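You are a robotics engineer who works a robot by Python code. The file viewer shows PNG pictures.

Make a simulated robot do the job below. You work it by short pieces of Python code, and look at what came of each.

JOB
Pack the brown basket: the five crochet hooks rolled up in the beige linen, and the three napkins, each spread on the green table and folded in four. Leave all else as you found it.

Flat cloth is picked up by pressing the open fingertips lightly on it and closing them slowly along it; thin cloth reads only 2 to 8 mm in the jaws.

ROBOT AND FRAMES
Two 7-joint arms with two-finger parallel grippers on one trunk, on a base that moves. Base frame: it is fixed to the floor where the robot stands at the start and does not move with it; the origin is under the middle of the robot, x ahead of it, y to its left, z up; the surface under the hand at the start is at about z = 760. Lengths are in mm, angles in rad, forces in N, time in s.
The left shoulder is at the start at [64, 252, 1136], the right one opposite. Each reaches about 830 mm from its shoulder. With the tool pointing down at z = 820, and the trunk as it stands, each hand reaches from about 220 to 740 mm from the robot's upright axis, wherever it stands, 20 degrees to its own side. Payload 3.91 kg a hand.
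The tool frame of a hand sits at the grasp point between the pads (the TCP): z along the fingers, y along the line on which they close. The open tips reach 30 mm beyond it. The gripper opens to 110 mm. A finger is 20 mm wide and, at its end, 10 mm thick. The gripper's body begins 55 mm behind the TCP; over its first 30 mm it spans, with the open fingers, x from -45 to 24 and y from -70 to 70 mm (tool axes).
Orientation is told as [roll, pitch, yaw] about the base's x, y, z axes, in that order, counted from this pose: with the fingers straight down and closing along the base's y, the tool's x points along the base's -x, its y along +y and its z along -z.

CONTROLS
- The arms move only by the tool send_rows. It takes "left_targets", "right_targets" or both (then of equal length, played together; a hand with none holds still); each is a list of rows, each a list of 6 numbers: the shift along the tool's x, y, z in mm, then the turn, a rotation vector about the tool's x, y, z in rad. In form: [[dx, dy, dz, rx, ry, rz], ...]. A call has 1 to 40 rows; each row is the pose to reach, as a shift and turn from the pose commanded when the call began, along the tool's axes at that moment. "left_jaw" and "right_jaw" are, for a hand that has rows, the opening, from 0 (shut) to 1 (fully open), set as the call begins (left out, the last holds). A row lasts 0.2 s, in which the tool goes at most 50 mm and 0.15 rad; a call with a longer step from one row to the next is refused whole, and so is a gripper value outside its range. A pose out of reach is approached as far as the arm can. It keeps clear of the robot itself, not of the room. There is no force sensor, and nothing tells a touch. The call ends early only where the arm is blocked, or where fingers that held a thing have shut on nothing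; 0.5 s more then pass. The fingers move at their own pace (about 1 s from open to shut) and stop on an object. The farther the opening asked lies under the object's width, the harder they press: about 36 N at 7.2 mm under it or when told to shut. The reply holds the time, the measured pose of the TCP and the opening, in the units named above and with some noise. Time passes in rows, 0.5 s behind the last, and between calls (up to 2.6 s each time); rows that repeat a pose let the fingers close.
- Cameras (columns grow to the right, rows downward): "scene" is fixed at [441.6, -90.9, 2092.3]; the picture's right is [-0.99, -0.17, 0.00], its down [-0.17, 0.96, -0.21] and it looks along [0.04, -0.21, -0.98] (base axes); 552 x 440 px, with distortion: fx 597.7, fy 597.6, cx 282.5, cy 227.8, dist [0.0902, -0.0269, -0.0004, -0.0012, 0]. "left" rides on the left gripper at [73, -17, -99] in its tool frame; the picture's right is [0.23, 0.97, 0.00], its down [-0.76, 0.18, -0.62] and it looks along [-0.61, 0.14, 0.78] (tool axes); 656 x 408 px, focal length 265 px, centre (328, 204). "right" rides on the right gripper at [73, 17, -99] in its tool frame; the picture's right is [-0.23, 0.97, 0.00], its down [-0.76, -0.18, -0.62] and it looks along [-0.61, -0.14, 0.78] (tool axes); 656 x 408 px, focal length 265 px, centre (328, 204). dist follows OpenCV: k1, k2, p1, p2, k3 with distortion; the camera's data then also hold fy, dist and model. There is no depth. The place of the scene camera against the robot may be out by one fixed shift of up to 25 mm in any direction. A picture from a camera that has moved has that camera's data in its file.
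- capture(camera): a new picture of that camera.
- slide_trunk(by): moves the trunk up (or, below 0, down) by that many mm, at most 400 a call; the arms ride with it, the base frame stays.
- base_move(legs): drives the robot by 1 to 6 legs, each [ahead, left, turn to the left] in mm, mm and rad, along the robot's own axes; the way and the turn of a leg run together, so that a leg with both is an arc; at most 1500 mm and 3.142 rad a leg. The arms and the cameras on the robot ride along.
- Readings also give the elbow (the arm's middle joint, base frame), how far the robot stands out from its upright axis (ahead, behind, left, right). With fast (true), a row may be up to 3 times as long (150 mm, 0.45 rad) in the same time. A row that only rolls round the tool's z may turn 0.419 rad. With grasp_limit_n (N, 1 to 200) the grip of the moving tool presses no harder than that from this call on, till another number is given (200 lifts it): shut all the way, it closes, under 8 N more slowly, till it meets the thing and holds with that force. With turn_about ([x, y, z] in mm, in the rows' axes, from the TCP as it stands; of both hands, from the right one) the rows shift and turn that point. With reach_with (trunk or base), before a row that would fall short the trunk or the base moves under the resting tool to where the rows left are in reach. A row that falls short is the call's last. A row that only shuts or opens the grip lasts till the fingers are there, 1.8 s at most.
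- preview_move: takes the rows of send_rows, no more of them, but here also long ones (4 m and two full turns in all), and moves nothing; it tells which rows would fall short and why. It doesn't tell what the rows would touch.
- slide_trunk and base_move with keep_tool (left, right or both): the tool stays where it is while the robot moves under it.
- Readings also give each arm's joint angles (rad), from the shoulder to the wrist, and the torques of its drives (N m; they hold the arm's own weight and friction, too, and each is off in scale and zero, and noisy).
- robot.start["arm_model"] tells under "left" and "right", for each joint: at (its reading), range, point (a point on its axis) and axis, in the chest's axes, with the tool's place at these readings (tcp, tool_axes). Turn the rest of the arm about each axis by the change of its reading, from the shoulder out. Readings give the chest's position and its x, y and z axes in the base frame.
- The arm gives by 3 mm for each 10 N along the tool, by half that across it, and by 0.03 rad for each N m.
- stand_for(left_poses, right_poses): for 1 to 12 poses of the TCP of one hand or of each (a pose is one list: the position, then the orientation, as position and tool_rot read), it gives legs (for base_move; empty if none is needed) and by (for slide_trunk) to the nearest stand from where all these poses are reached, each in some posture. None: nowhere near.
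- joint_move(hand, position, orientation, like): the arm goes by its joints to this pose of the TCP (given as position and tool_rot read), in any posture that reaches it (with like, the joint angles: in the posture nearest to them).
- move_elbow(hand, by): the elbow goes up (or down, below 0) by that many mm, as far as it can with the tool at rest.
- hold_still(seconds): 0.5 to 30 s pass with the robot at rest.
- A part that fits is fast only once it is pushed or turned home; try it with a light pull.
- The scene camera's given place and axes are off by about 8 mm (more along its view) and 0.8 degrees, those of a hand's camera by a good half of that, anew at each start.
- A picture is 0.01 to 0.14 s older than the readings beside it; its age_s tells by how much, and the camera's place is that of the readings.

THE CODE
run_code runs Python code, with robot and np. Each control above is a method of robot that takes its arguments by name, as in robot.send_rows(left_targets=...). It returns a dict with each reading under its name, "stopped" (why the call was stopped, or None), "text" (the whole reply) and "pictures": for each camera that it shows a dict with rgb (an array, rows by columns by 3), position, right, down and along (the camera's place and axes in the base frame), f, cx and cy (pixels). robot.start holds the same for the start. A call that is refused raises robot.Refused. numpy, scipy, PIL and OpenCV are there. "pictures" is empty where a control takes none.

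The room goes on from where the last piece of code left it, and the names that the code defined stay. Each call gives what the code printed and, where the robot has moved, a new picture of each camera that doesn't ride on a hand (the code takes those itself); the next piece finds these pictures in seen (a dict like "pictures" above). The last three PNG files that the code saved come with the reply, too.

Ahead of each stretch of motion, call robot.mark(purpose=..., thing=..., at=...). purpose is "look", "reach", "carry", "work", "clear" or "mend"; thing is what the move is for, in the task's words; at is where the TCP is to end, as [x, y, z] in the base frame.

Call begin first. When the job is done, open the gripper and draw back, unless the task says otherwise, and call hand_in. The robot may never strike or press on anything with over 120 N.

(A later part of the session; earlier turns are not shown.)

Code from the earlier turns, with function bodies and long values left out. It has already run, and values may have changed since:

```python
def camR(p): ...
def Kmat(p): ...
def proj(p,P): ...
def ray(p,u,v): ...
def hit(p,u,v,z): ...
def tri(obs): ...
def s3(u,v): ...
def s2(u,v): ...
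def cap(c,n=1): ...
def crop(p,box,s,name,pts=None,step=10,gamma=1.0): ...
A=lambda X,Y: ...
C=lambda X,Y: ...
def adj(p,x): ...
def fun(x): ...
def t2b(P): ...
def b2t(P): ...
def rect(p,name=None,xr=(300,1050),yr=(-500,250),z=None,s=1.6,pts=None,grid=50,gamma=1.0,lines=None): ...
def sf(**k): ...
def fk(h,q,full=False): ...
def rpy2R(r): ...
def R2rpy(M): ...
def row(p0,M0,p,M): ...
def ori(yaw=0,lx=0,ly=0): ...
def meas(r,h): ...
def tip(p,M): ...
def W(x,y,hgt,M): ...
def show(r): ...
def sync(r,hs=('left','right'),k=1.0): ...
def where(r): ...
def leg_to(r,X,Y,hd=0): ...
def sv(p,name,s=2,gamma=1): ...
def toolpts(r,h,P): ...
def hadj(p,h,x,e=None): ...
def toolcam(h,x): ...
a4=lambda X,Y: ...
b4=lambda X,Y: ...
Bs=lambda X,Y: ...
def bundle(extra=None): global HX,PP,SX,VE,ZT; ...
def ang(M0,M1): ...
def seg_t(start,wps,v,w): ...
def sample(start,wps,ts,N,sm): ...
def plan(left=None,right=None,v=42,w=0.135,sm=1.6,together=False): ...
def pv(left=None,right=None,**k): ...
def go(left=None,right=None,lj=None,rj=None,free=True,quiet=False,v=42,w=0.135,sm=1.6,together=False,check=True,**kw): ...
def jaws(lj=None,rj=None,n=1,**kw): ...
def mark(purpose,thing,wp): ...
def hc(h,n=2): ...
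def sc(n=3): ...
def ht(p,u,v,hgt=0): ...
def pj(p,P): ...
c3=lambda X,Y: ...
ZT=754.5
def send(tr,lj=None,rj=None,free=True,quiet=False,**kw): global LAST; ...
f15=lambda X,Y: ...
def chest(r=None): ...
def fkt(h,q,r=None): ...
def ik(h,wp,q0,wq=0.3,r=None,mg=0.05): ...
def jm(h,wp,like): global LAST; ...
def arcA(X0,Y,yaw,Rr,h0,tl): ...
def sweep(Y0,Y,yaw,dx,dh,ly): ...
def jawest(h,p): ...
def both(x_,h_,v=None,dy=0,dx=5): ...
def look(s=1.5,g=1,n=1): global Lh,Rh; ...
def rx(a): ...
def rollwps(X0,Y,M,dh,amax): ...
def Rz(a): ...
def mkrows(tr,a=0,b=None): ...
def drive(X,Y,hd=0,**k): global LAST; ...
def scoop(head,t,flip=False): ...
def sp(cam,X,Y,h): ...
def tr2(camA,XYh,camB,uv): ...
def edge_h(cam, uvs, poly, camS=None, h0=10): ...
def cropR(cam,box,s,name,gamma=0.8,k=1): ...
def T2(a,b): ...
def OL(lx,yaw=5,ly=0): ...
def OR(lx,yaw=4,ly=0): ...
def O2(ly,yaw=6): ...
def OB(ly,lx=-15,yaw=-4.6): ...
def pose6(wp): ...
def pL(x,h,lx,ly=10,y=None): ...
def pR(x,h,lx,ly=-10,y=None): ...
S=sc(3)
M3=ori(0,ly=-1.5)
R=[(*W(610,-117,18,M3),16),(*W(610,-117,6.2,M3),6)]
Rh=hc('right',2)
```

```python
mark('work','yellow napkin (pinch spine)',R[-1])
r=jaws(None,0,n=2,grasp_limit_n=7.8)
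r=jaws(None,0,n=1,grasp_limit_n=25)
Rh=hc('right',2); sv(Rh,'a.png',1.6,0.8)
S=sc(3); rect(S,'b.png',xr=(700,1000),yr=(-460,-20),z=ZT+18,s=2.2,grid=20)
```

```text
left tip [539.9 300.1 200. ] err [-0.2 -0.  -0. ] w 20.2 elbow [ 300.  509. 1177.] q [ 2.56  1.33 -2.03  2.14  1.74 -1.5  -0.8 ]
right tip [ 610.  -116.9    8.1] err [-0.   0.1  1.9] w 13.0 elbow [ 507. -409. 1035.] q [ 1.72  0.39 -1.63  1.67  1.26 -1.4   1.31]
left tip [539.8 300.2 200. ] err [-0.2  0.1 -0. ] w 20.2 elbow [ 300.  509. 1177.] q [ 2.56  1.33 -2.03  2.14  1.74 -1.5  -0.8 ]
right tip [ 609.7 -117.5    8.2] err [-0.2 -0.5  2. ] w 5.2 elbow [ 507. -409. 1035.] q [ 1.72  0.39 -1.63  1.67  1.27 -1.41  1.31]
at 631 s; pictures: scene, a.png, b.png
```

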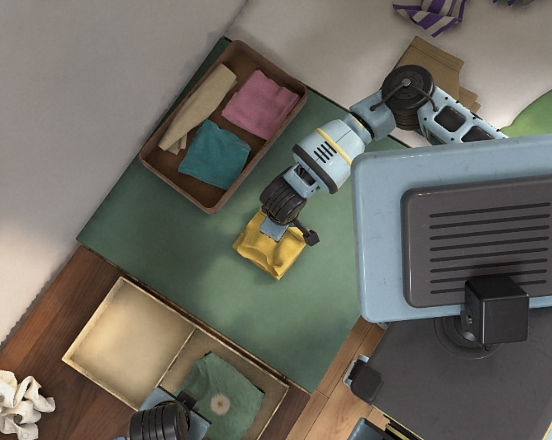

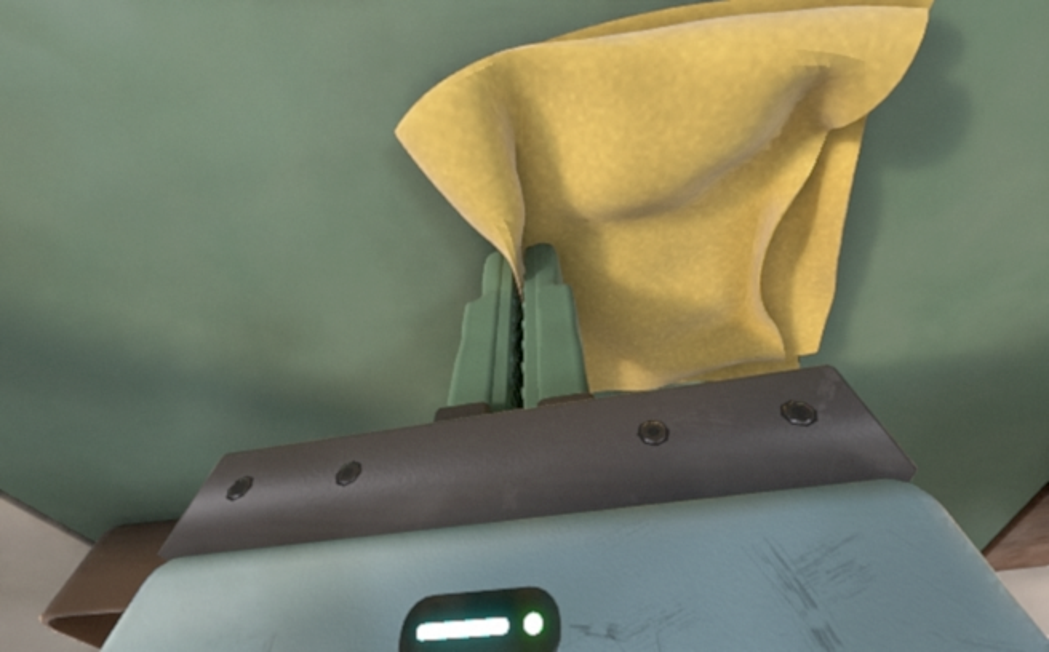

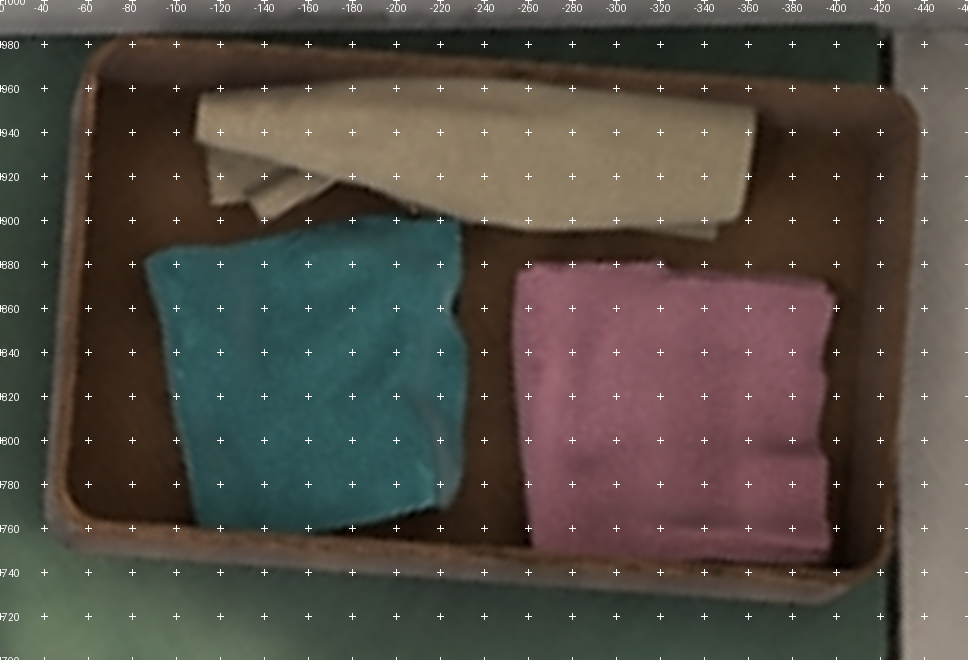

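```python
R=[(*W(610,-117,28,M3),11),(*W(615,-125,100,ori(0)),26),(*W(645,-185,188,OB(0,-2,-1)),34)]
R2=[(*W(760,-335,198,OB(0,-5,-3)),36),(*W(816,-392,165,OB(0,-5,-3.5)),26)]
pv(None,R+R2+[W(816,-300,40,OB(15,-5,-3.5)),W(818,-240,28,OB(5,-5,-3.5))])
mark('carry','yellow napkin',W(816,-298,40,OB(15,-5,-3.5)))
r=go(None,R+R2)
Rh=hc('right',2); sv(Rh,'a.png',1.6,0.8)
Lh=hc('left',2); sv(Lh,'c.png',1.6,0.8)
S=sc(3); rect(S,'b.png',xr=(700,1000),yr=(-460,-20),z=ZT+40,s=2.2,grid=20)
```

```text
24 rows: every row is in reach
left tip [540.1 300.2 199.9] err [-0.   0.1 -0.1] w 20.2 elbow [ 300.  509. 1177.] q [ 2.56  1.33 -2.03  2.14  1.74 -1.5  -0.8 ]
right tip [ 815.8 -392.3  164.6] err [-0.1 -0.3 -0.4] w 2.7 elbow [ 499. -468. 1124.] q [ 1.98  0.58 -1.44  0.93  1.44 -1.55  0.41]
at 636 s; pictures: scene, a.png, c.png, b.png
```

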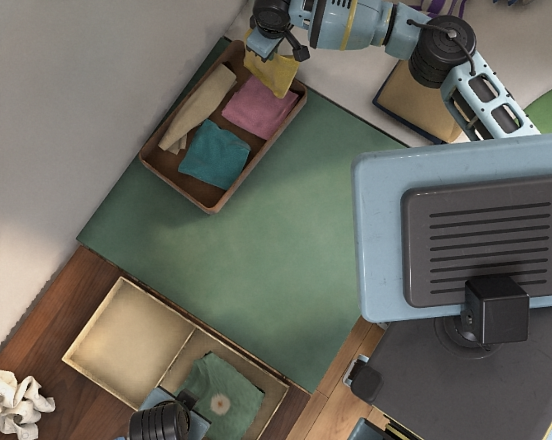

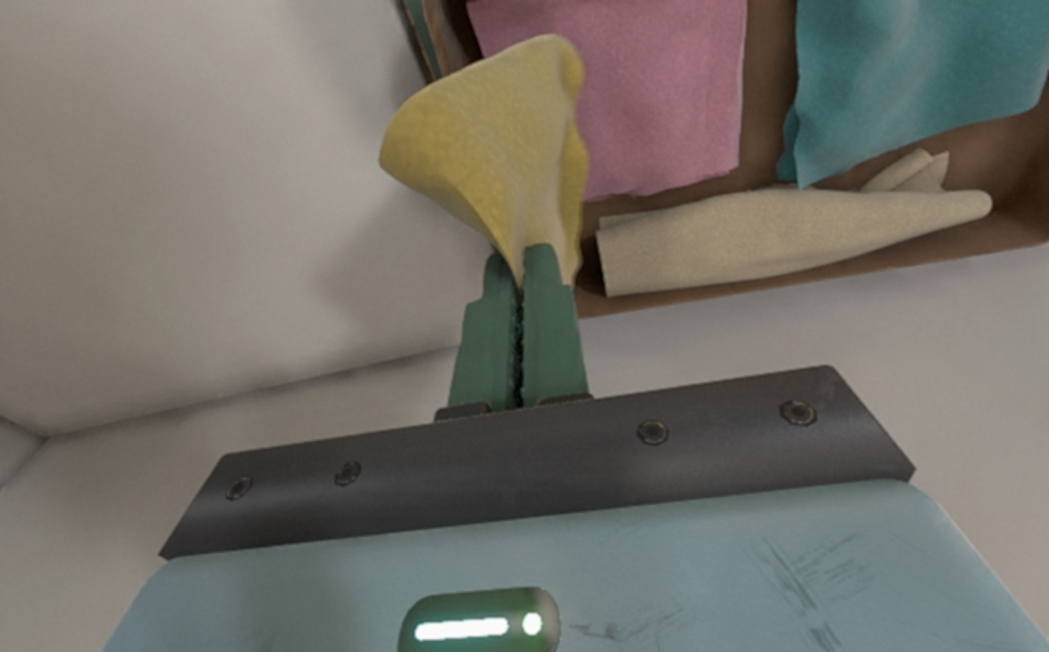

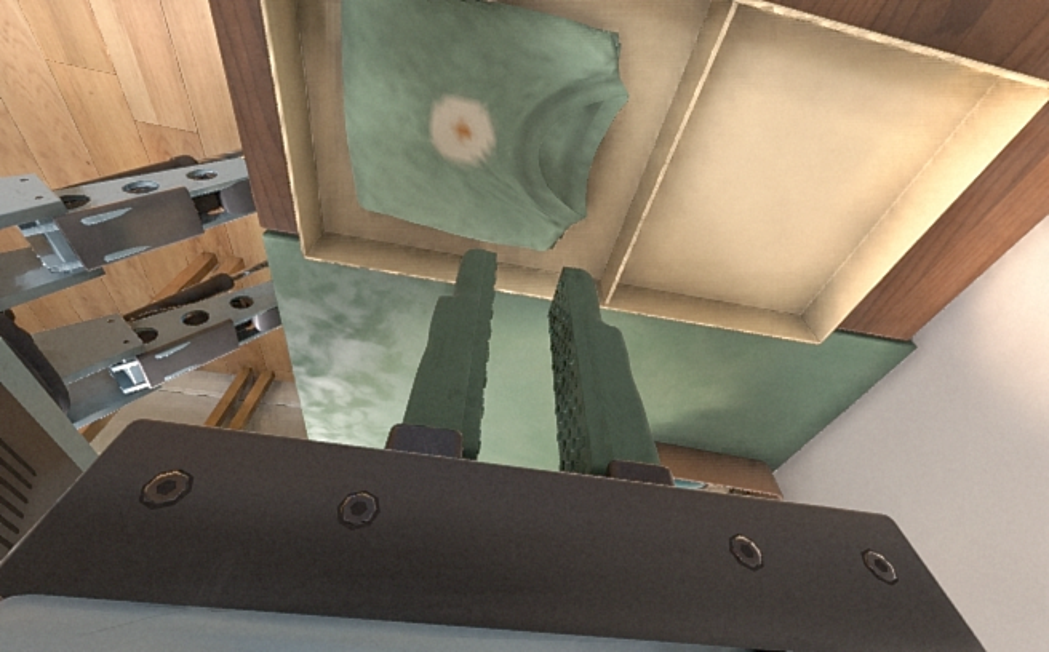

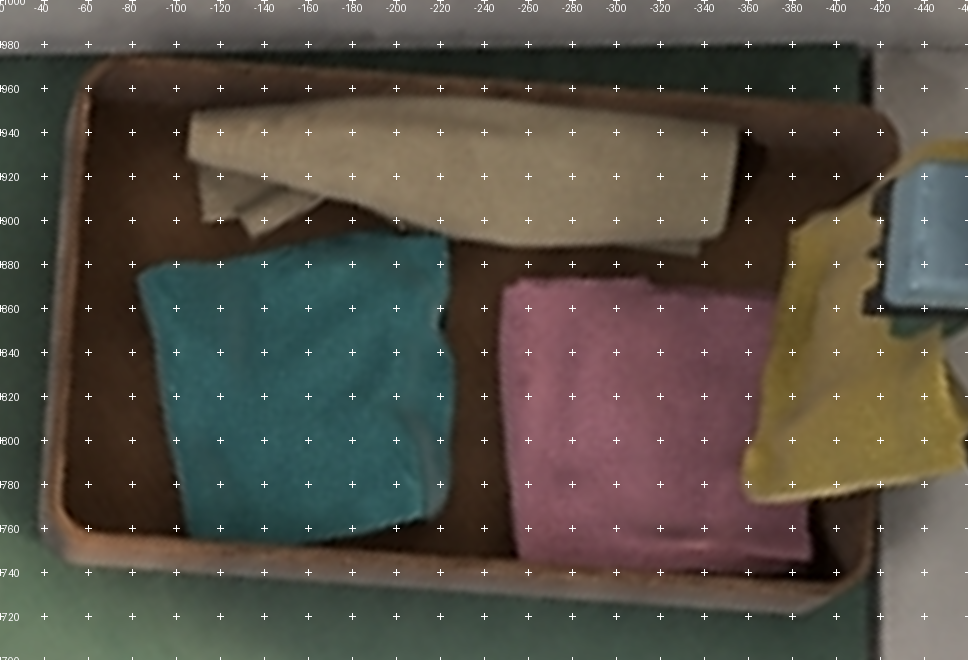

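```python
print(tr2(S,[776,-362,40],Rh,(560/1.6,38/1.6)))
print(tr2(S,[895,-380,40],Rh,(578/1.6,275/1.6)))
S=sc(5); crop(S,(205,0,335,130),7,'a.png',gamma=0.8)
Rh=hc('right',4); crop(Rh,(220,0,420,200),5,'c.png',gamma=0.8)
```

```text
(array([ 772. , -359.5,   47.7]), array([2., 2.]))
(array([ 889.3, -374. ,   68. ]), array([5.5, 5.5]))
at 636 s; pictures: a.png, c.png
```

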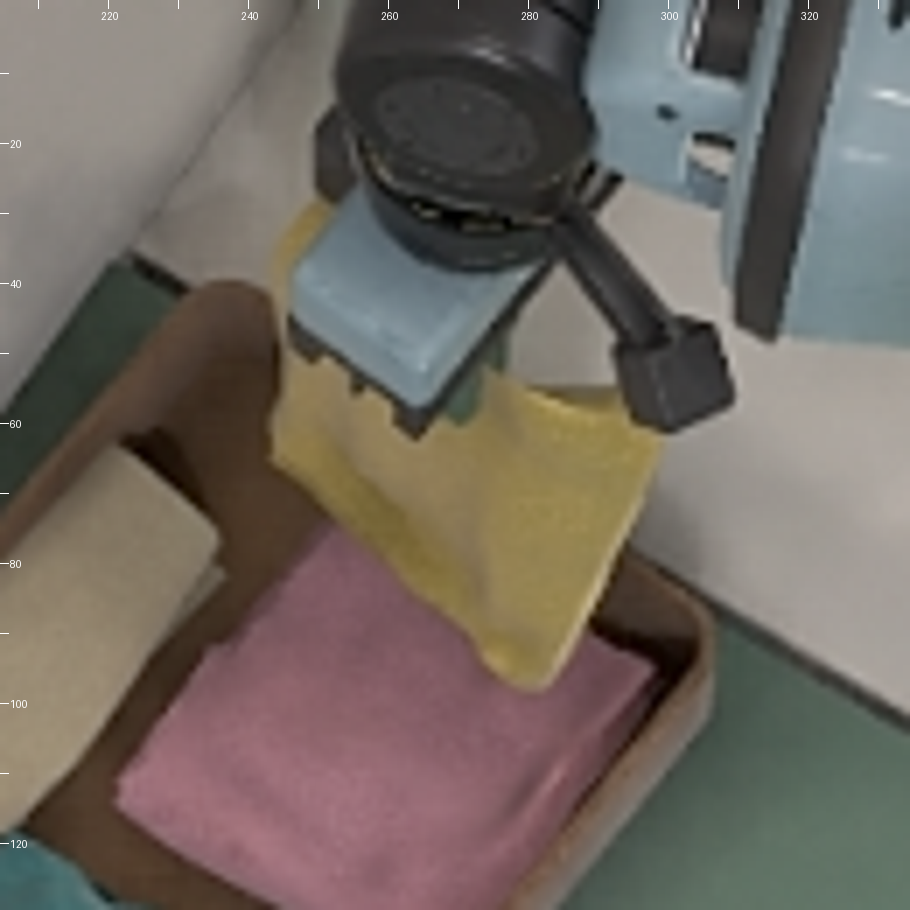

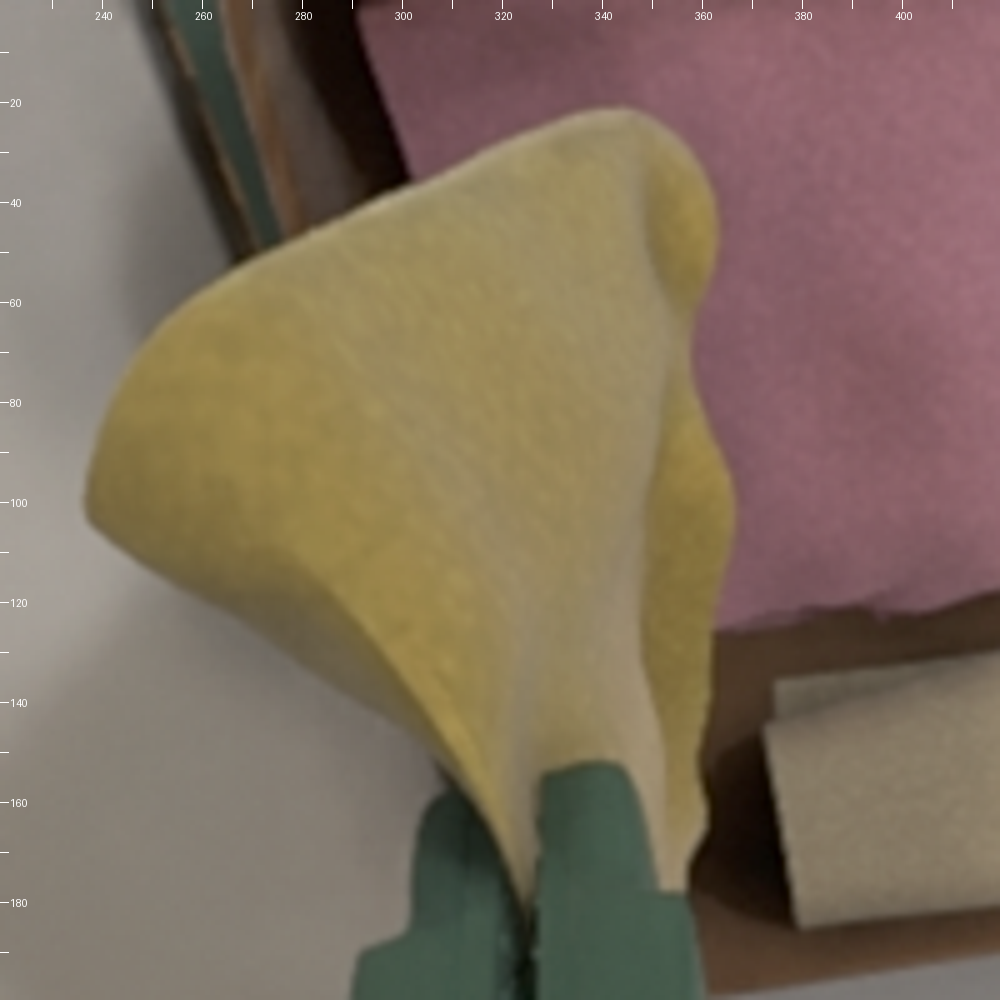

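```python
OY=lambda ly: OB(ly,-5,-3.5)
R=[(*W(823,-290,160,OY(0)),28),(*W(823,-273,147,OY(-2)),12),(*W(823,-275,134,OY(-4)),10),(*W(822,-297,104,OY(-6)),18),(*W(820,-333,64,OY(-6)),20),(*W(818,-358,36,OY(-5)),14)]
mark('carry','yellow napkin',W(818,-366,24,OY(-3)))
r=go(None,R)
Rh=hc('right',2); sv(Rh,'a.png',1.6,0.8)
S=sc(3); rect(S,'b.png',xr=(700,1000),yr=(-460,-20),z=ZT+25,s=2.2,grid=20,gamma=0.8)
```

```text
left tip [540.1 300.2 199.8] err [ 0.1  0.1 -0.2] w 20.2 elbow [ 300.  509. 1177.] q [ 2.56  1.33 -2.03  2.14  1.74 -1.5  -0.8 ]
right tip [ 817.5 -358.1   36.1] err [-0.4 -0.2  0.1] w 2.7 elbow [ 501. -444. 1062.] q [ 1.78  0.5  -1.45  0.82  1.46 -1.3   0.37]
at 639 s; pictures: scene, a.png, b.png
```

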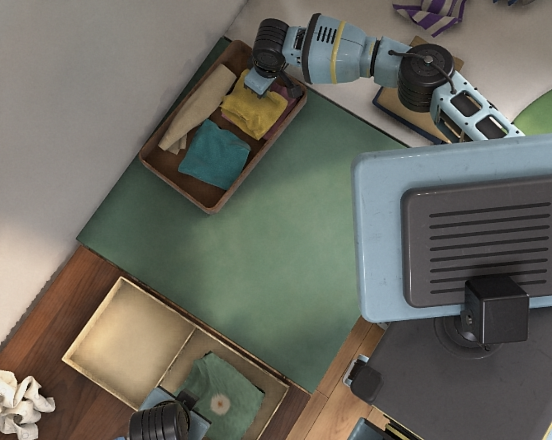

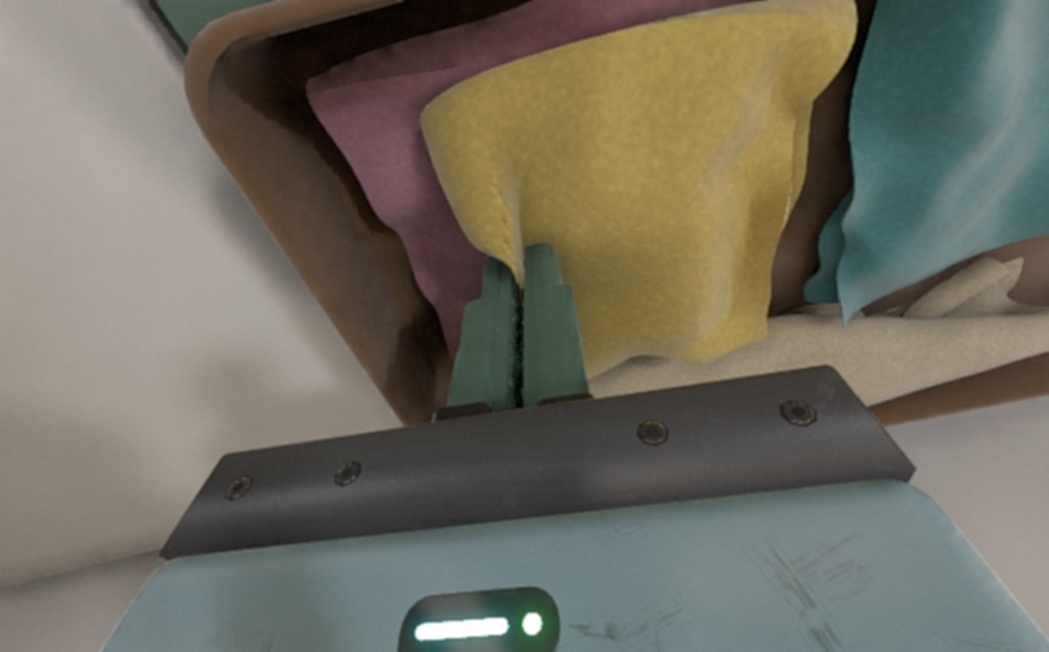

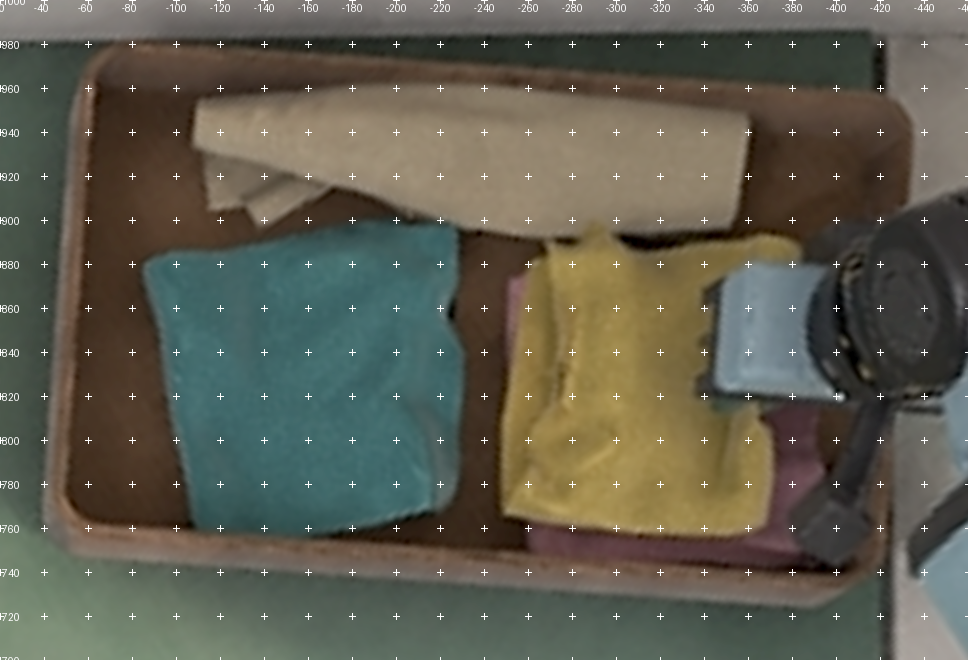

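```python
R=[(*W(814,-368,24,OY(-2)),8)]
mark('carry','yellow napkin',R[-1])
r=go(None,R)
Rh=hc('right',2); sv(Rh,'c.png',1.6,0.8)
mark('clear','yellow napkin',W(814,-360,70,OY(0)))
r=jaws(None,36,n=1,grasp_limit_n=200)
Rh=hc('right',2); sv(Rh,'a.png',1.6,0.8)
S=sc(3); rect(S,'b.png',xr=(700,1000),yr=(-460,-20),z=ZT+25,s=2.2,grid=20,gamma=0.8)
```

```text
left tip [540.1 300.2 199.8] err [ 0.1  0.1 -0.2] w 20.2 elbow [ 300.  509. 1177.] q [ 2.56  1.33 -2.03  2.14  1.74 -1.5  -0.8 ]
right tip [ 813.7 -368.7   24.6] err [-0.2 -0.7  0.6] w 2.7 elbow [ 500. -445. 1058.] q [ 1.77  0.5  -1.47  0.83  1.42 -1.3   0.39]
left tip [540.1 300.2 199.8] err [ 0.1  0.1 -0.2] w 20.2 elbow [ 300.  509. 1177.] q [ 2.56  1.33 -2.03  2.14  1.74 -1.5  -0.8 ]
right tip [ 813.7 -368.9   23.5] err [-0.2 -0.8 -0.5] w 35.6 elbow [ 500. -445. 1058.] q [ 1.77  0.5  -1.47  0.83  1.41 -1.3   0.39]
at 641 s; pictures: scene, c.png, a.png, b.png
```

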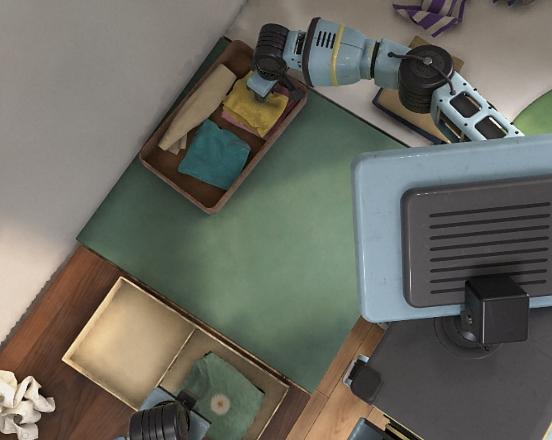

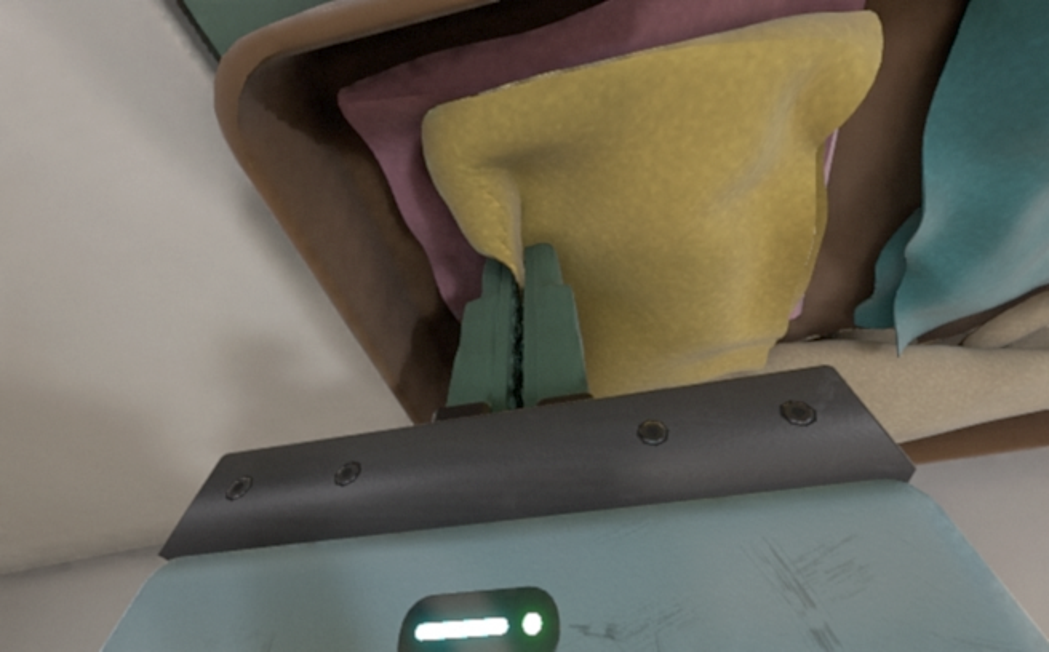

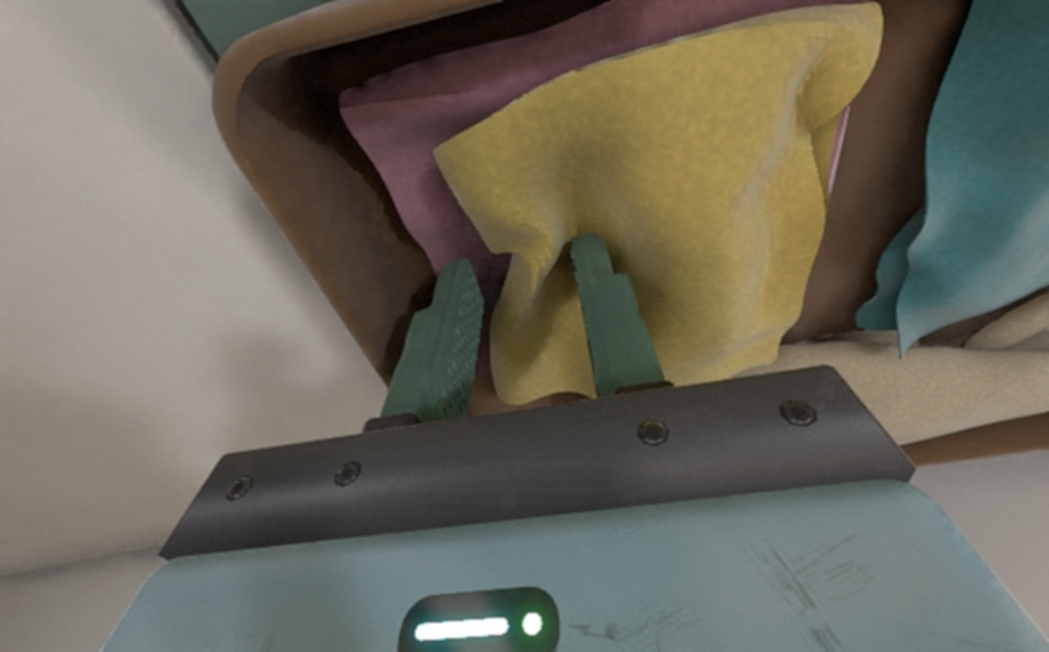

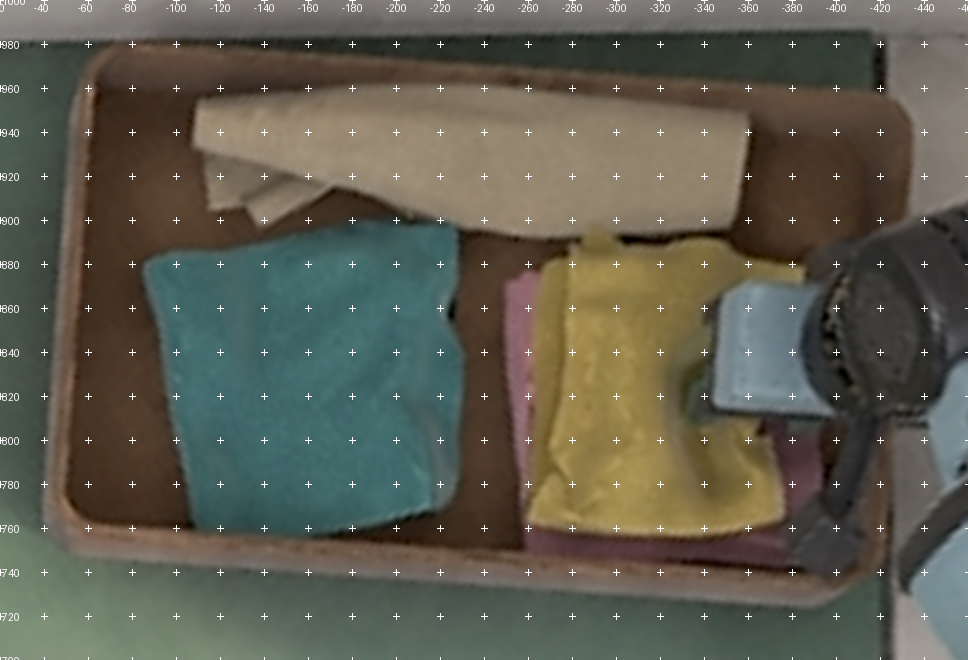

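```python
R=[(*W(814,-368,50,OY(0)),14),(*W(835,-335,105,OY(0)),26)]
r=go(None,R)
Rh=hc('right',4); sv(Rh,'a.png',1.6,0.8)
rect(Rh,'c.png',xr=(730,920),yr=(-430,-180),z=ZT+28,s=4,grid=20,gamma=0.8)
S=sc(3); rect(S,'b.png',xr=(700,1000),yr=(-460,-20),z=ZT+25,s=2.2,grid=20,gamma=0.8)
```

```text
left tip [540.2 300.1 199.8] err [ 0.1  0.  -0.2] w 20.2 elbow [ 300.  509. 1177.] q [ 2.56  1.33 -2.03  2.14  1.74 -1.5  -0.8 ]
right tip [ 834.8 -335.1  105. ] err [-0.2 -0.1  0. ] w 35.6 elbow [ 519. -416. 1095.] q [ 1.9   0.41 -1.44  0.78  1.39 -1.45  0.43]
at 643 s; pictures: scene, a.png, c.png, b.png
```

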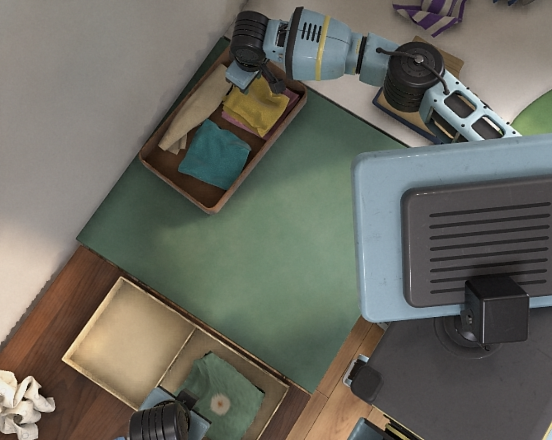

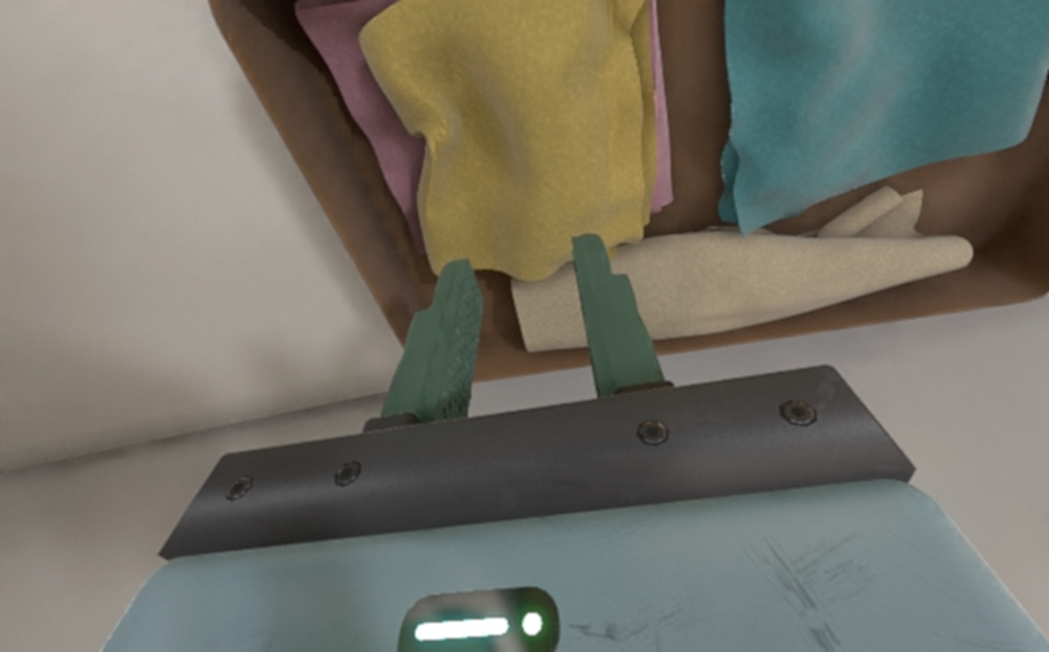

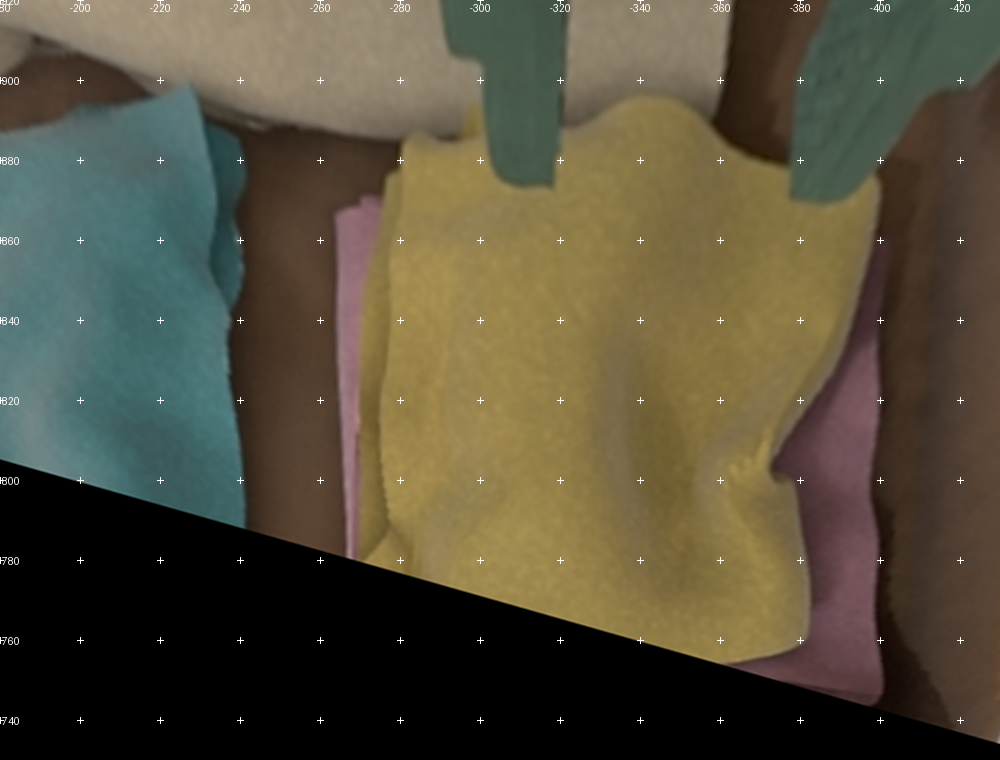

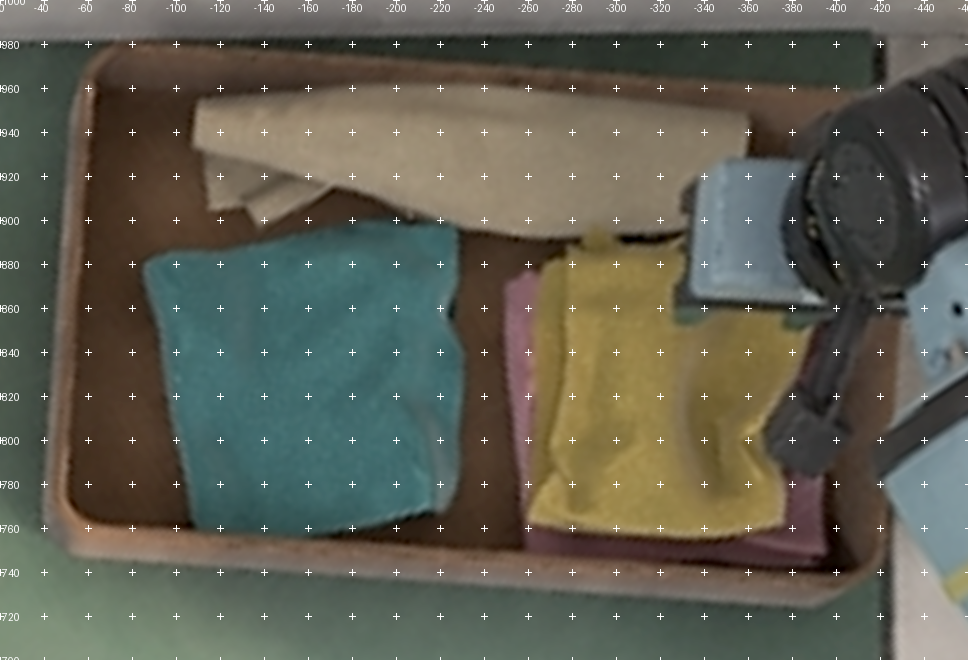

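```python
Rh0=Rh
O9=lambda ly=0,lx=-4: Rz(-3.5)@ori(90,lx=lx,ly=ly)
R=[W(816,-372,72,O9(-12))]
mark('mend','yellow napkin (smooth in basket)',R[-1])
r=go(None,R,w=0.14)
Rh=hc('right',5); sv(Rh,'a.png',1.6,0.7)
crop(Rh,(180,60,480,300),4,'b.png',gamma=0.7)
```

```text
left tip [540.1 300.3 199.8] err [ 0.1  0.2 -0.2] w 20.2 elbow [ 300.  509. 1177.] q [ 2.56  1.33 -2.03  2.14  1.74 -1.5  -0.8 ]
right tip [ 816.4 -371.7   71.7] err [ 0.5  0.3 -0.3] w 35.6 elbow [ 496. -462. 1072.] q [ 1.8   0.56 -1.36  0.81  1.55 -1.36 -1.29]
at 646 s; pictures: scene, a.png, b.png
```

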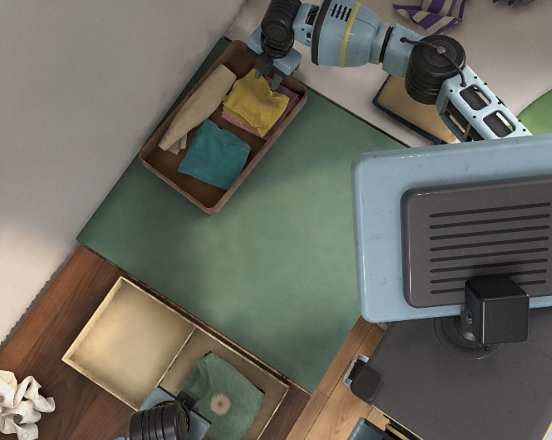

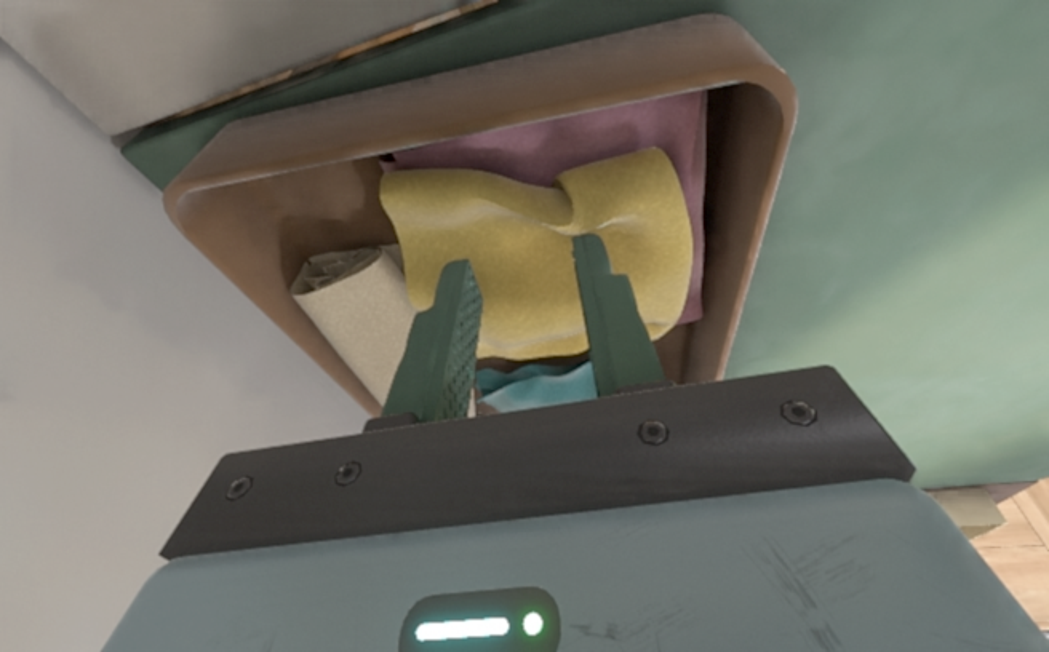

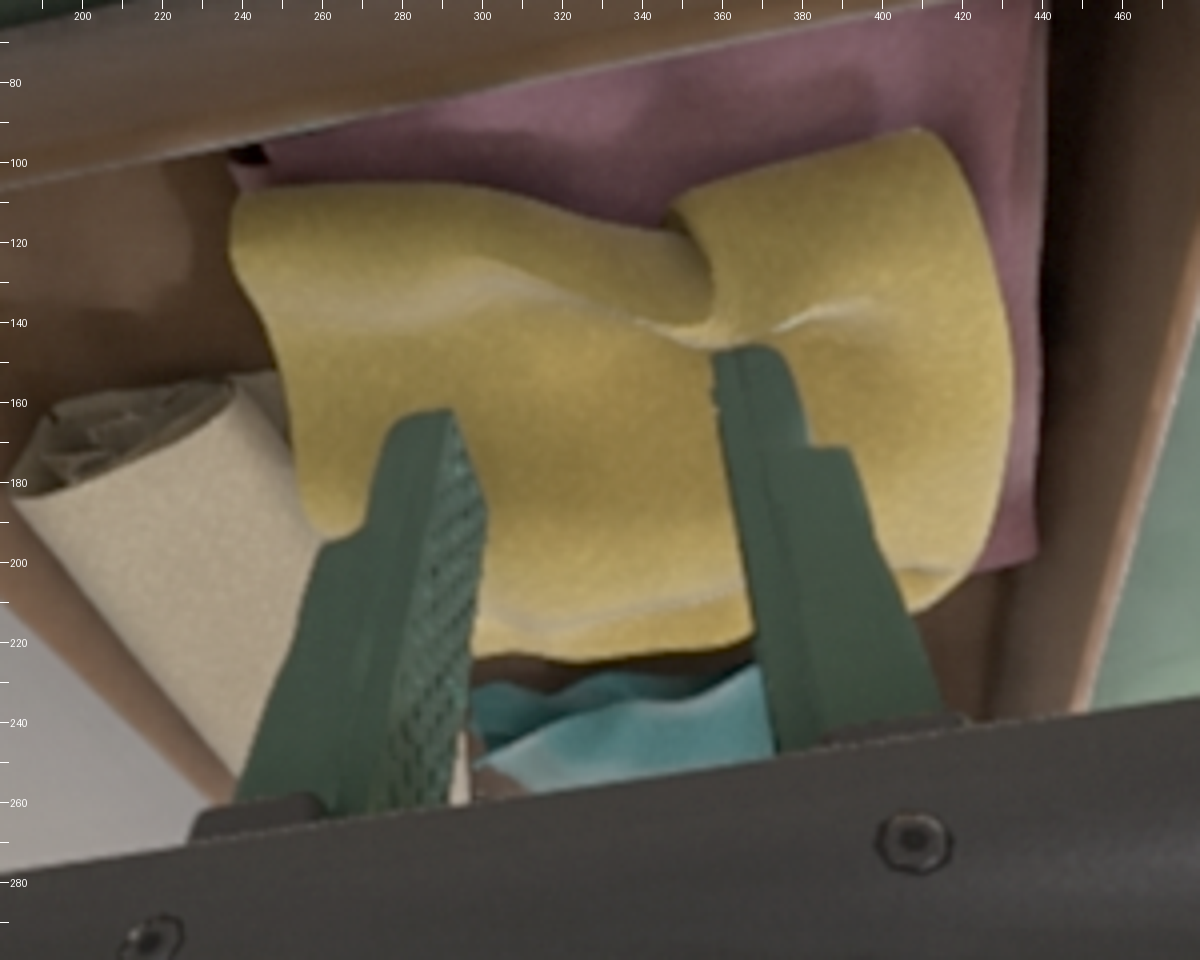

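```python
print(T2((Rh0,412/1.6,135/1.6),(Rh,346,113)))
print(T2((Rh0,360/1.6,35/1.6),(Rh,410,92)))
print(T2((Rh0,437/1.6,130/1.6),(Rh,358,140)))
from scipy.ndimage import gaussian_filter as gf
def sweep(A,B,xr,yr,hs,s=1.5,win=7):
    sc_=[]
    for h_ in hs:
        a=rect(A,None,xr=xr,yr=yr,z=ZT+h_,s=s).astype(float).mean(2); b=rect(B,None,xr=xr,yr=yr,z=ZT+h_,s=s).astype(float).mean(2)
        a=gf(a,0.8)-gf(a,3); b=gf(b,0.8)-gf(b,3)
        a=np.clip(a,-2,2); b=np.clip(b,-2,2)
        sc_.append(gf(a*b,win)/np.sqrt(gf(a*a,win)*gf(b*b,win)+1e-6))
    sc_=np.array(sc_); return np.array(hs)[sc_.argmax(0)],sc_.max(0)
Hh,Cc=sweep(Rh0,Rh,(750,900),(-410,-250),np.arange(10,64,1.5))
for x in range(890,750,-10):
    print(x,' '.join(('%3d'%Hh[int((900-x)*1.5),int((-250-y)*1.5)] if Cc[int((900-x)*1.5),int((-250-y)*1.5)]>0.3 else '  .') for y in range(-260,-410,-10)))
S=sc(5); rect(S,'b.png',xr=(730,920),yr=(-430,-180),z=ZT+30,s=4,grid=20,gamma=0.8)
```

```text
(array([ 801.8, -377.8,   27.1]), np.float64(1.3))
(array([ 761.1, -380.8,   26.2]), np.float64(1.1))
(array([ 798.6, -363. ,   38.8]), np.float64(0.0))
890   .   .   .  23  56   .   .   .  40  44   .  37   .   .  50
880  37  40  43   .   .  23   .   .   .  59  34  29   .   .  25
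870  37  40   .   .   .   .   .   .  13  52  29  29   .   .  13
860  37  26   .  38  62  50   .  53   .  53  53  29   .  37  11
850  34  32  41   .  53  50   .  59   .   .  26  28   .  28  10
840  32  44  43   .   .  50  50  49  34  28  25   .  37  62  43
830  32  32  43   .   .  50  50   .   .  23  25   .  43  61  20
820  34  34  43   .   .  50  50   .   .  23   .   .  28  17  20
810   .   .  41   .   .   .  49   .   .   .   .  47  26  17  20
800   .   .   .   .   .   .   .   .   .  32   .  44  26  17  20
790   .   .   .   .   .   .   .   .  52  35   .  40  26  44  44
780   .  10   .   .   .   .   .   .   .  35  22  52  28  46  23
770   .   .   .  55  14   .   .  44   .  41   .   .  28  20  23
760   .   .   .   .   .  59  62  62  59  52  43  32  29   .  25
at 646 s; pictures: b.png
```

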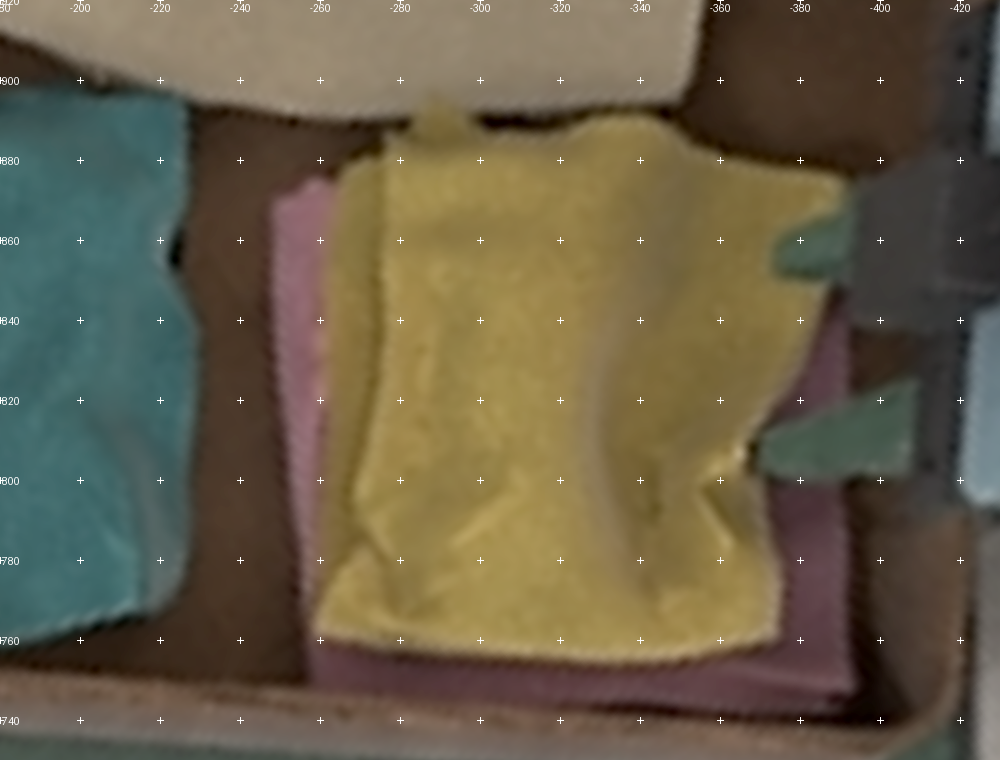

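```python
R=[(*W(815,-330,64,O9(-5,-2)),18),(*W(815,-320,48,O9(-2,-2)),10),(*W(815,-314,30,O9(0,-2)),8),(*W(816,-309,22.5,O9(0,-2)),6),(*W(817,-295,22,O9(0,-2)),6)]
mark('mend','yellow napkin (smooth in basket)',R[-1])
r=go(None,R,rj=52)
Rh=hc('right',3); sv(Rh,'a.png',1.6,0.7)
S=sc(4); rect(S,'b.png',xr=(730,920),yr=(-430,-180),z=ZT+25,s=4,grid=20,gamma=0.8)
```

```text
left tip [540.  300.3 199.8] err [-0.   0.2 -0.2] w 20.2 elbow [ 300.  509. 1177.] q [ 2.56  1.33 -2.03  2.14  1.74 -1.5  -0.8 ]
right tip [ 816.8 -295.4   22.2] err [-0.2 -0.3  0.2] w 51.7 elbow [ 520. -385. 1058.] q [ 1.79  0.31 -1.51  0.71  1.41 -1.35 -1.1 ]
at 650 s; pictures: scene, a.png, b.png
```

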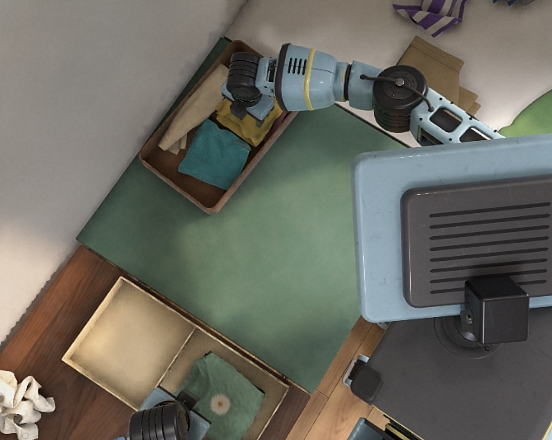

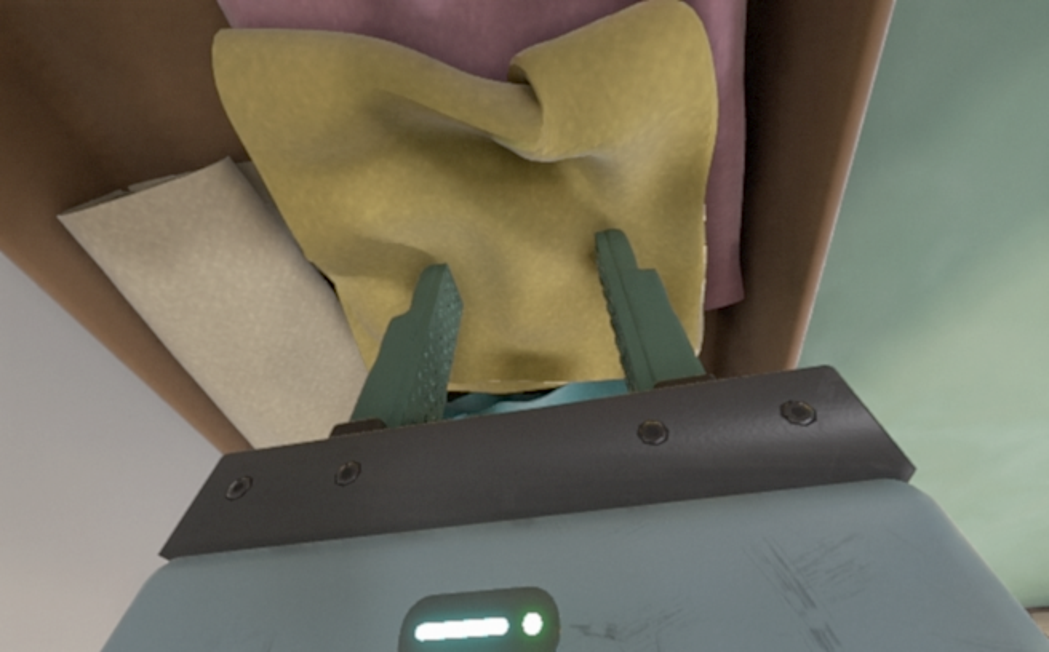

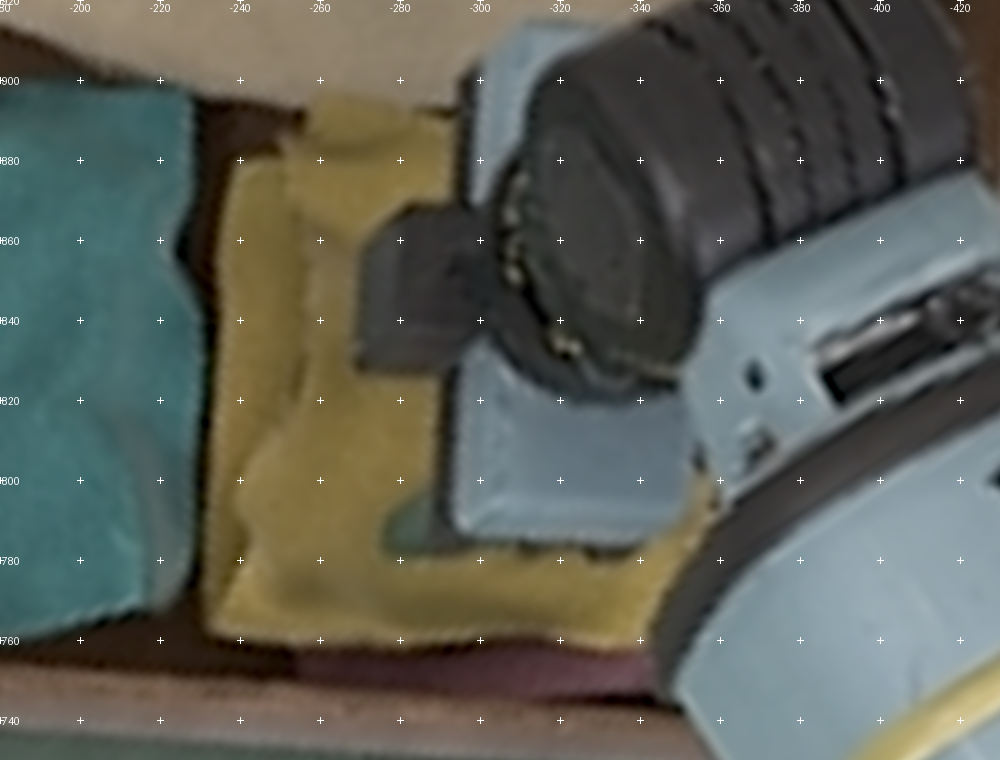

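```python
rect(Rh,'c.png',xr=(730,920),yr=(-430,-180),z=ZT+27,s=4,grid=20,gamma=0.8)
for h_ in (22,27,35,42): print(h_,ht(Rh,512/1.6,68/1.6,h_),ht(Rh,540/1.6,152/1.6,h_),ht(Rh,680/1.6,3/1.6,h_),ht(Rh,217/1.6,32/1.6,h_))
crop(Rh,(120,0,470,200),3,'a.png',gamma=0.7)
```

```text
22 [ 802.48 -357.05   22.  ] [ 800.7  -334.08   22.  ] [ 758.76 -359.07   22.  ] [ 874.76 -385.68   22.  ]
27 [ 802.01 -357.56   27.  ] [ 800.29 -335.46   27.  ] [ 759.94 -359.51   27.  ] [ 871.55 -385.1    27.  ]
35 [ 801.25 -358.38   35.  ] [ 799.64 -337.67   35.  ] [ 761.83 -360.2    35.  ] [ 866.41 -384.19   35.  ]
42 [ 800.58 -359.09   42.  ] [ 799.07 -339.6    42.  ] [ 763.48 -360.81   42.  ] [ 861.92 -383.38   42.  ]
at 650 s; pictures: c.png, a.png
```

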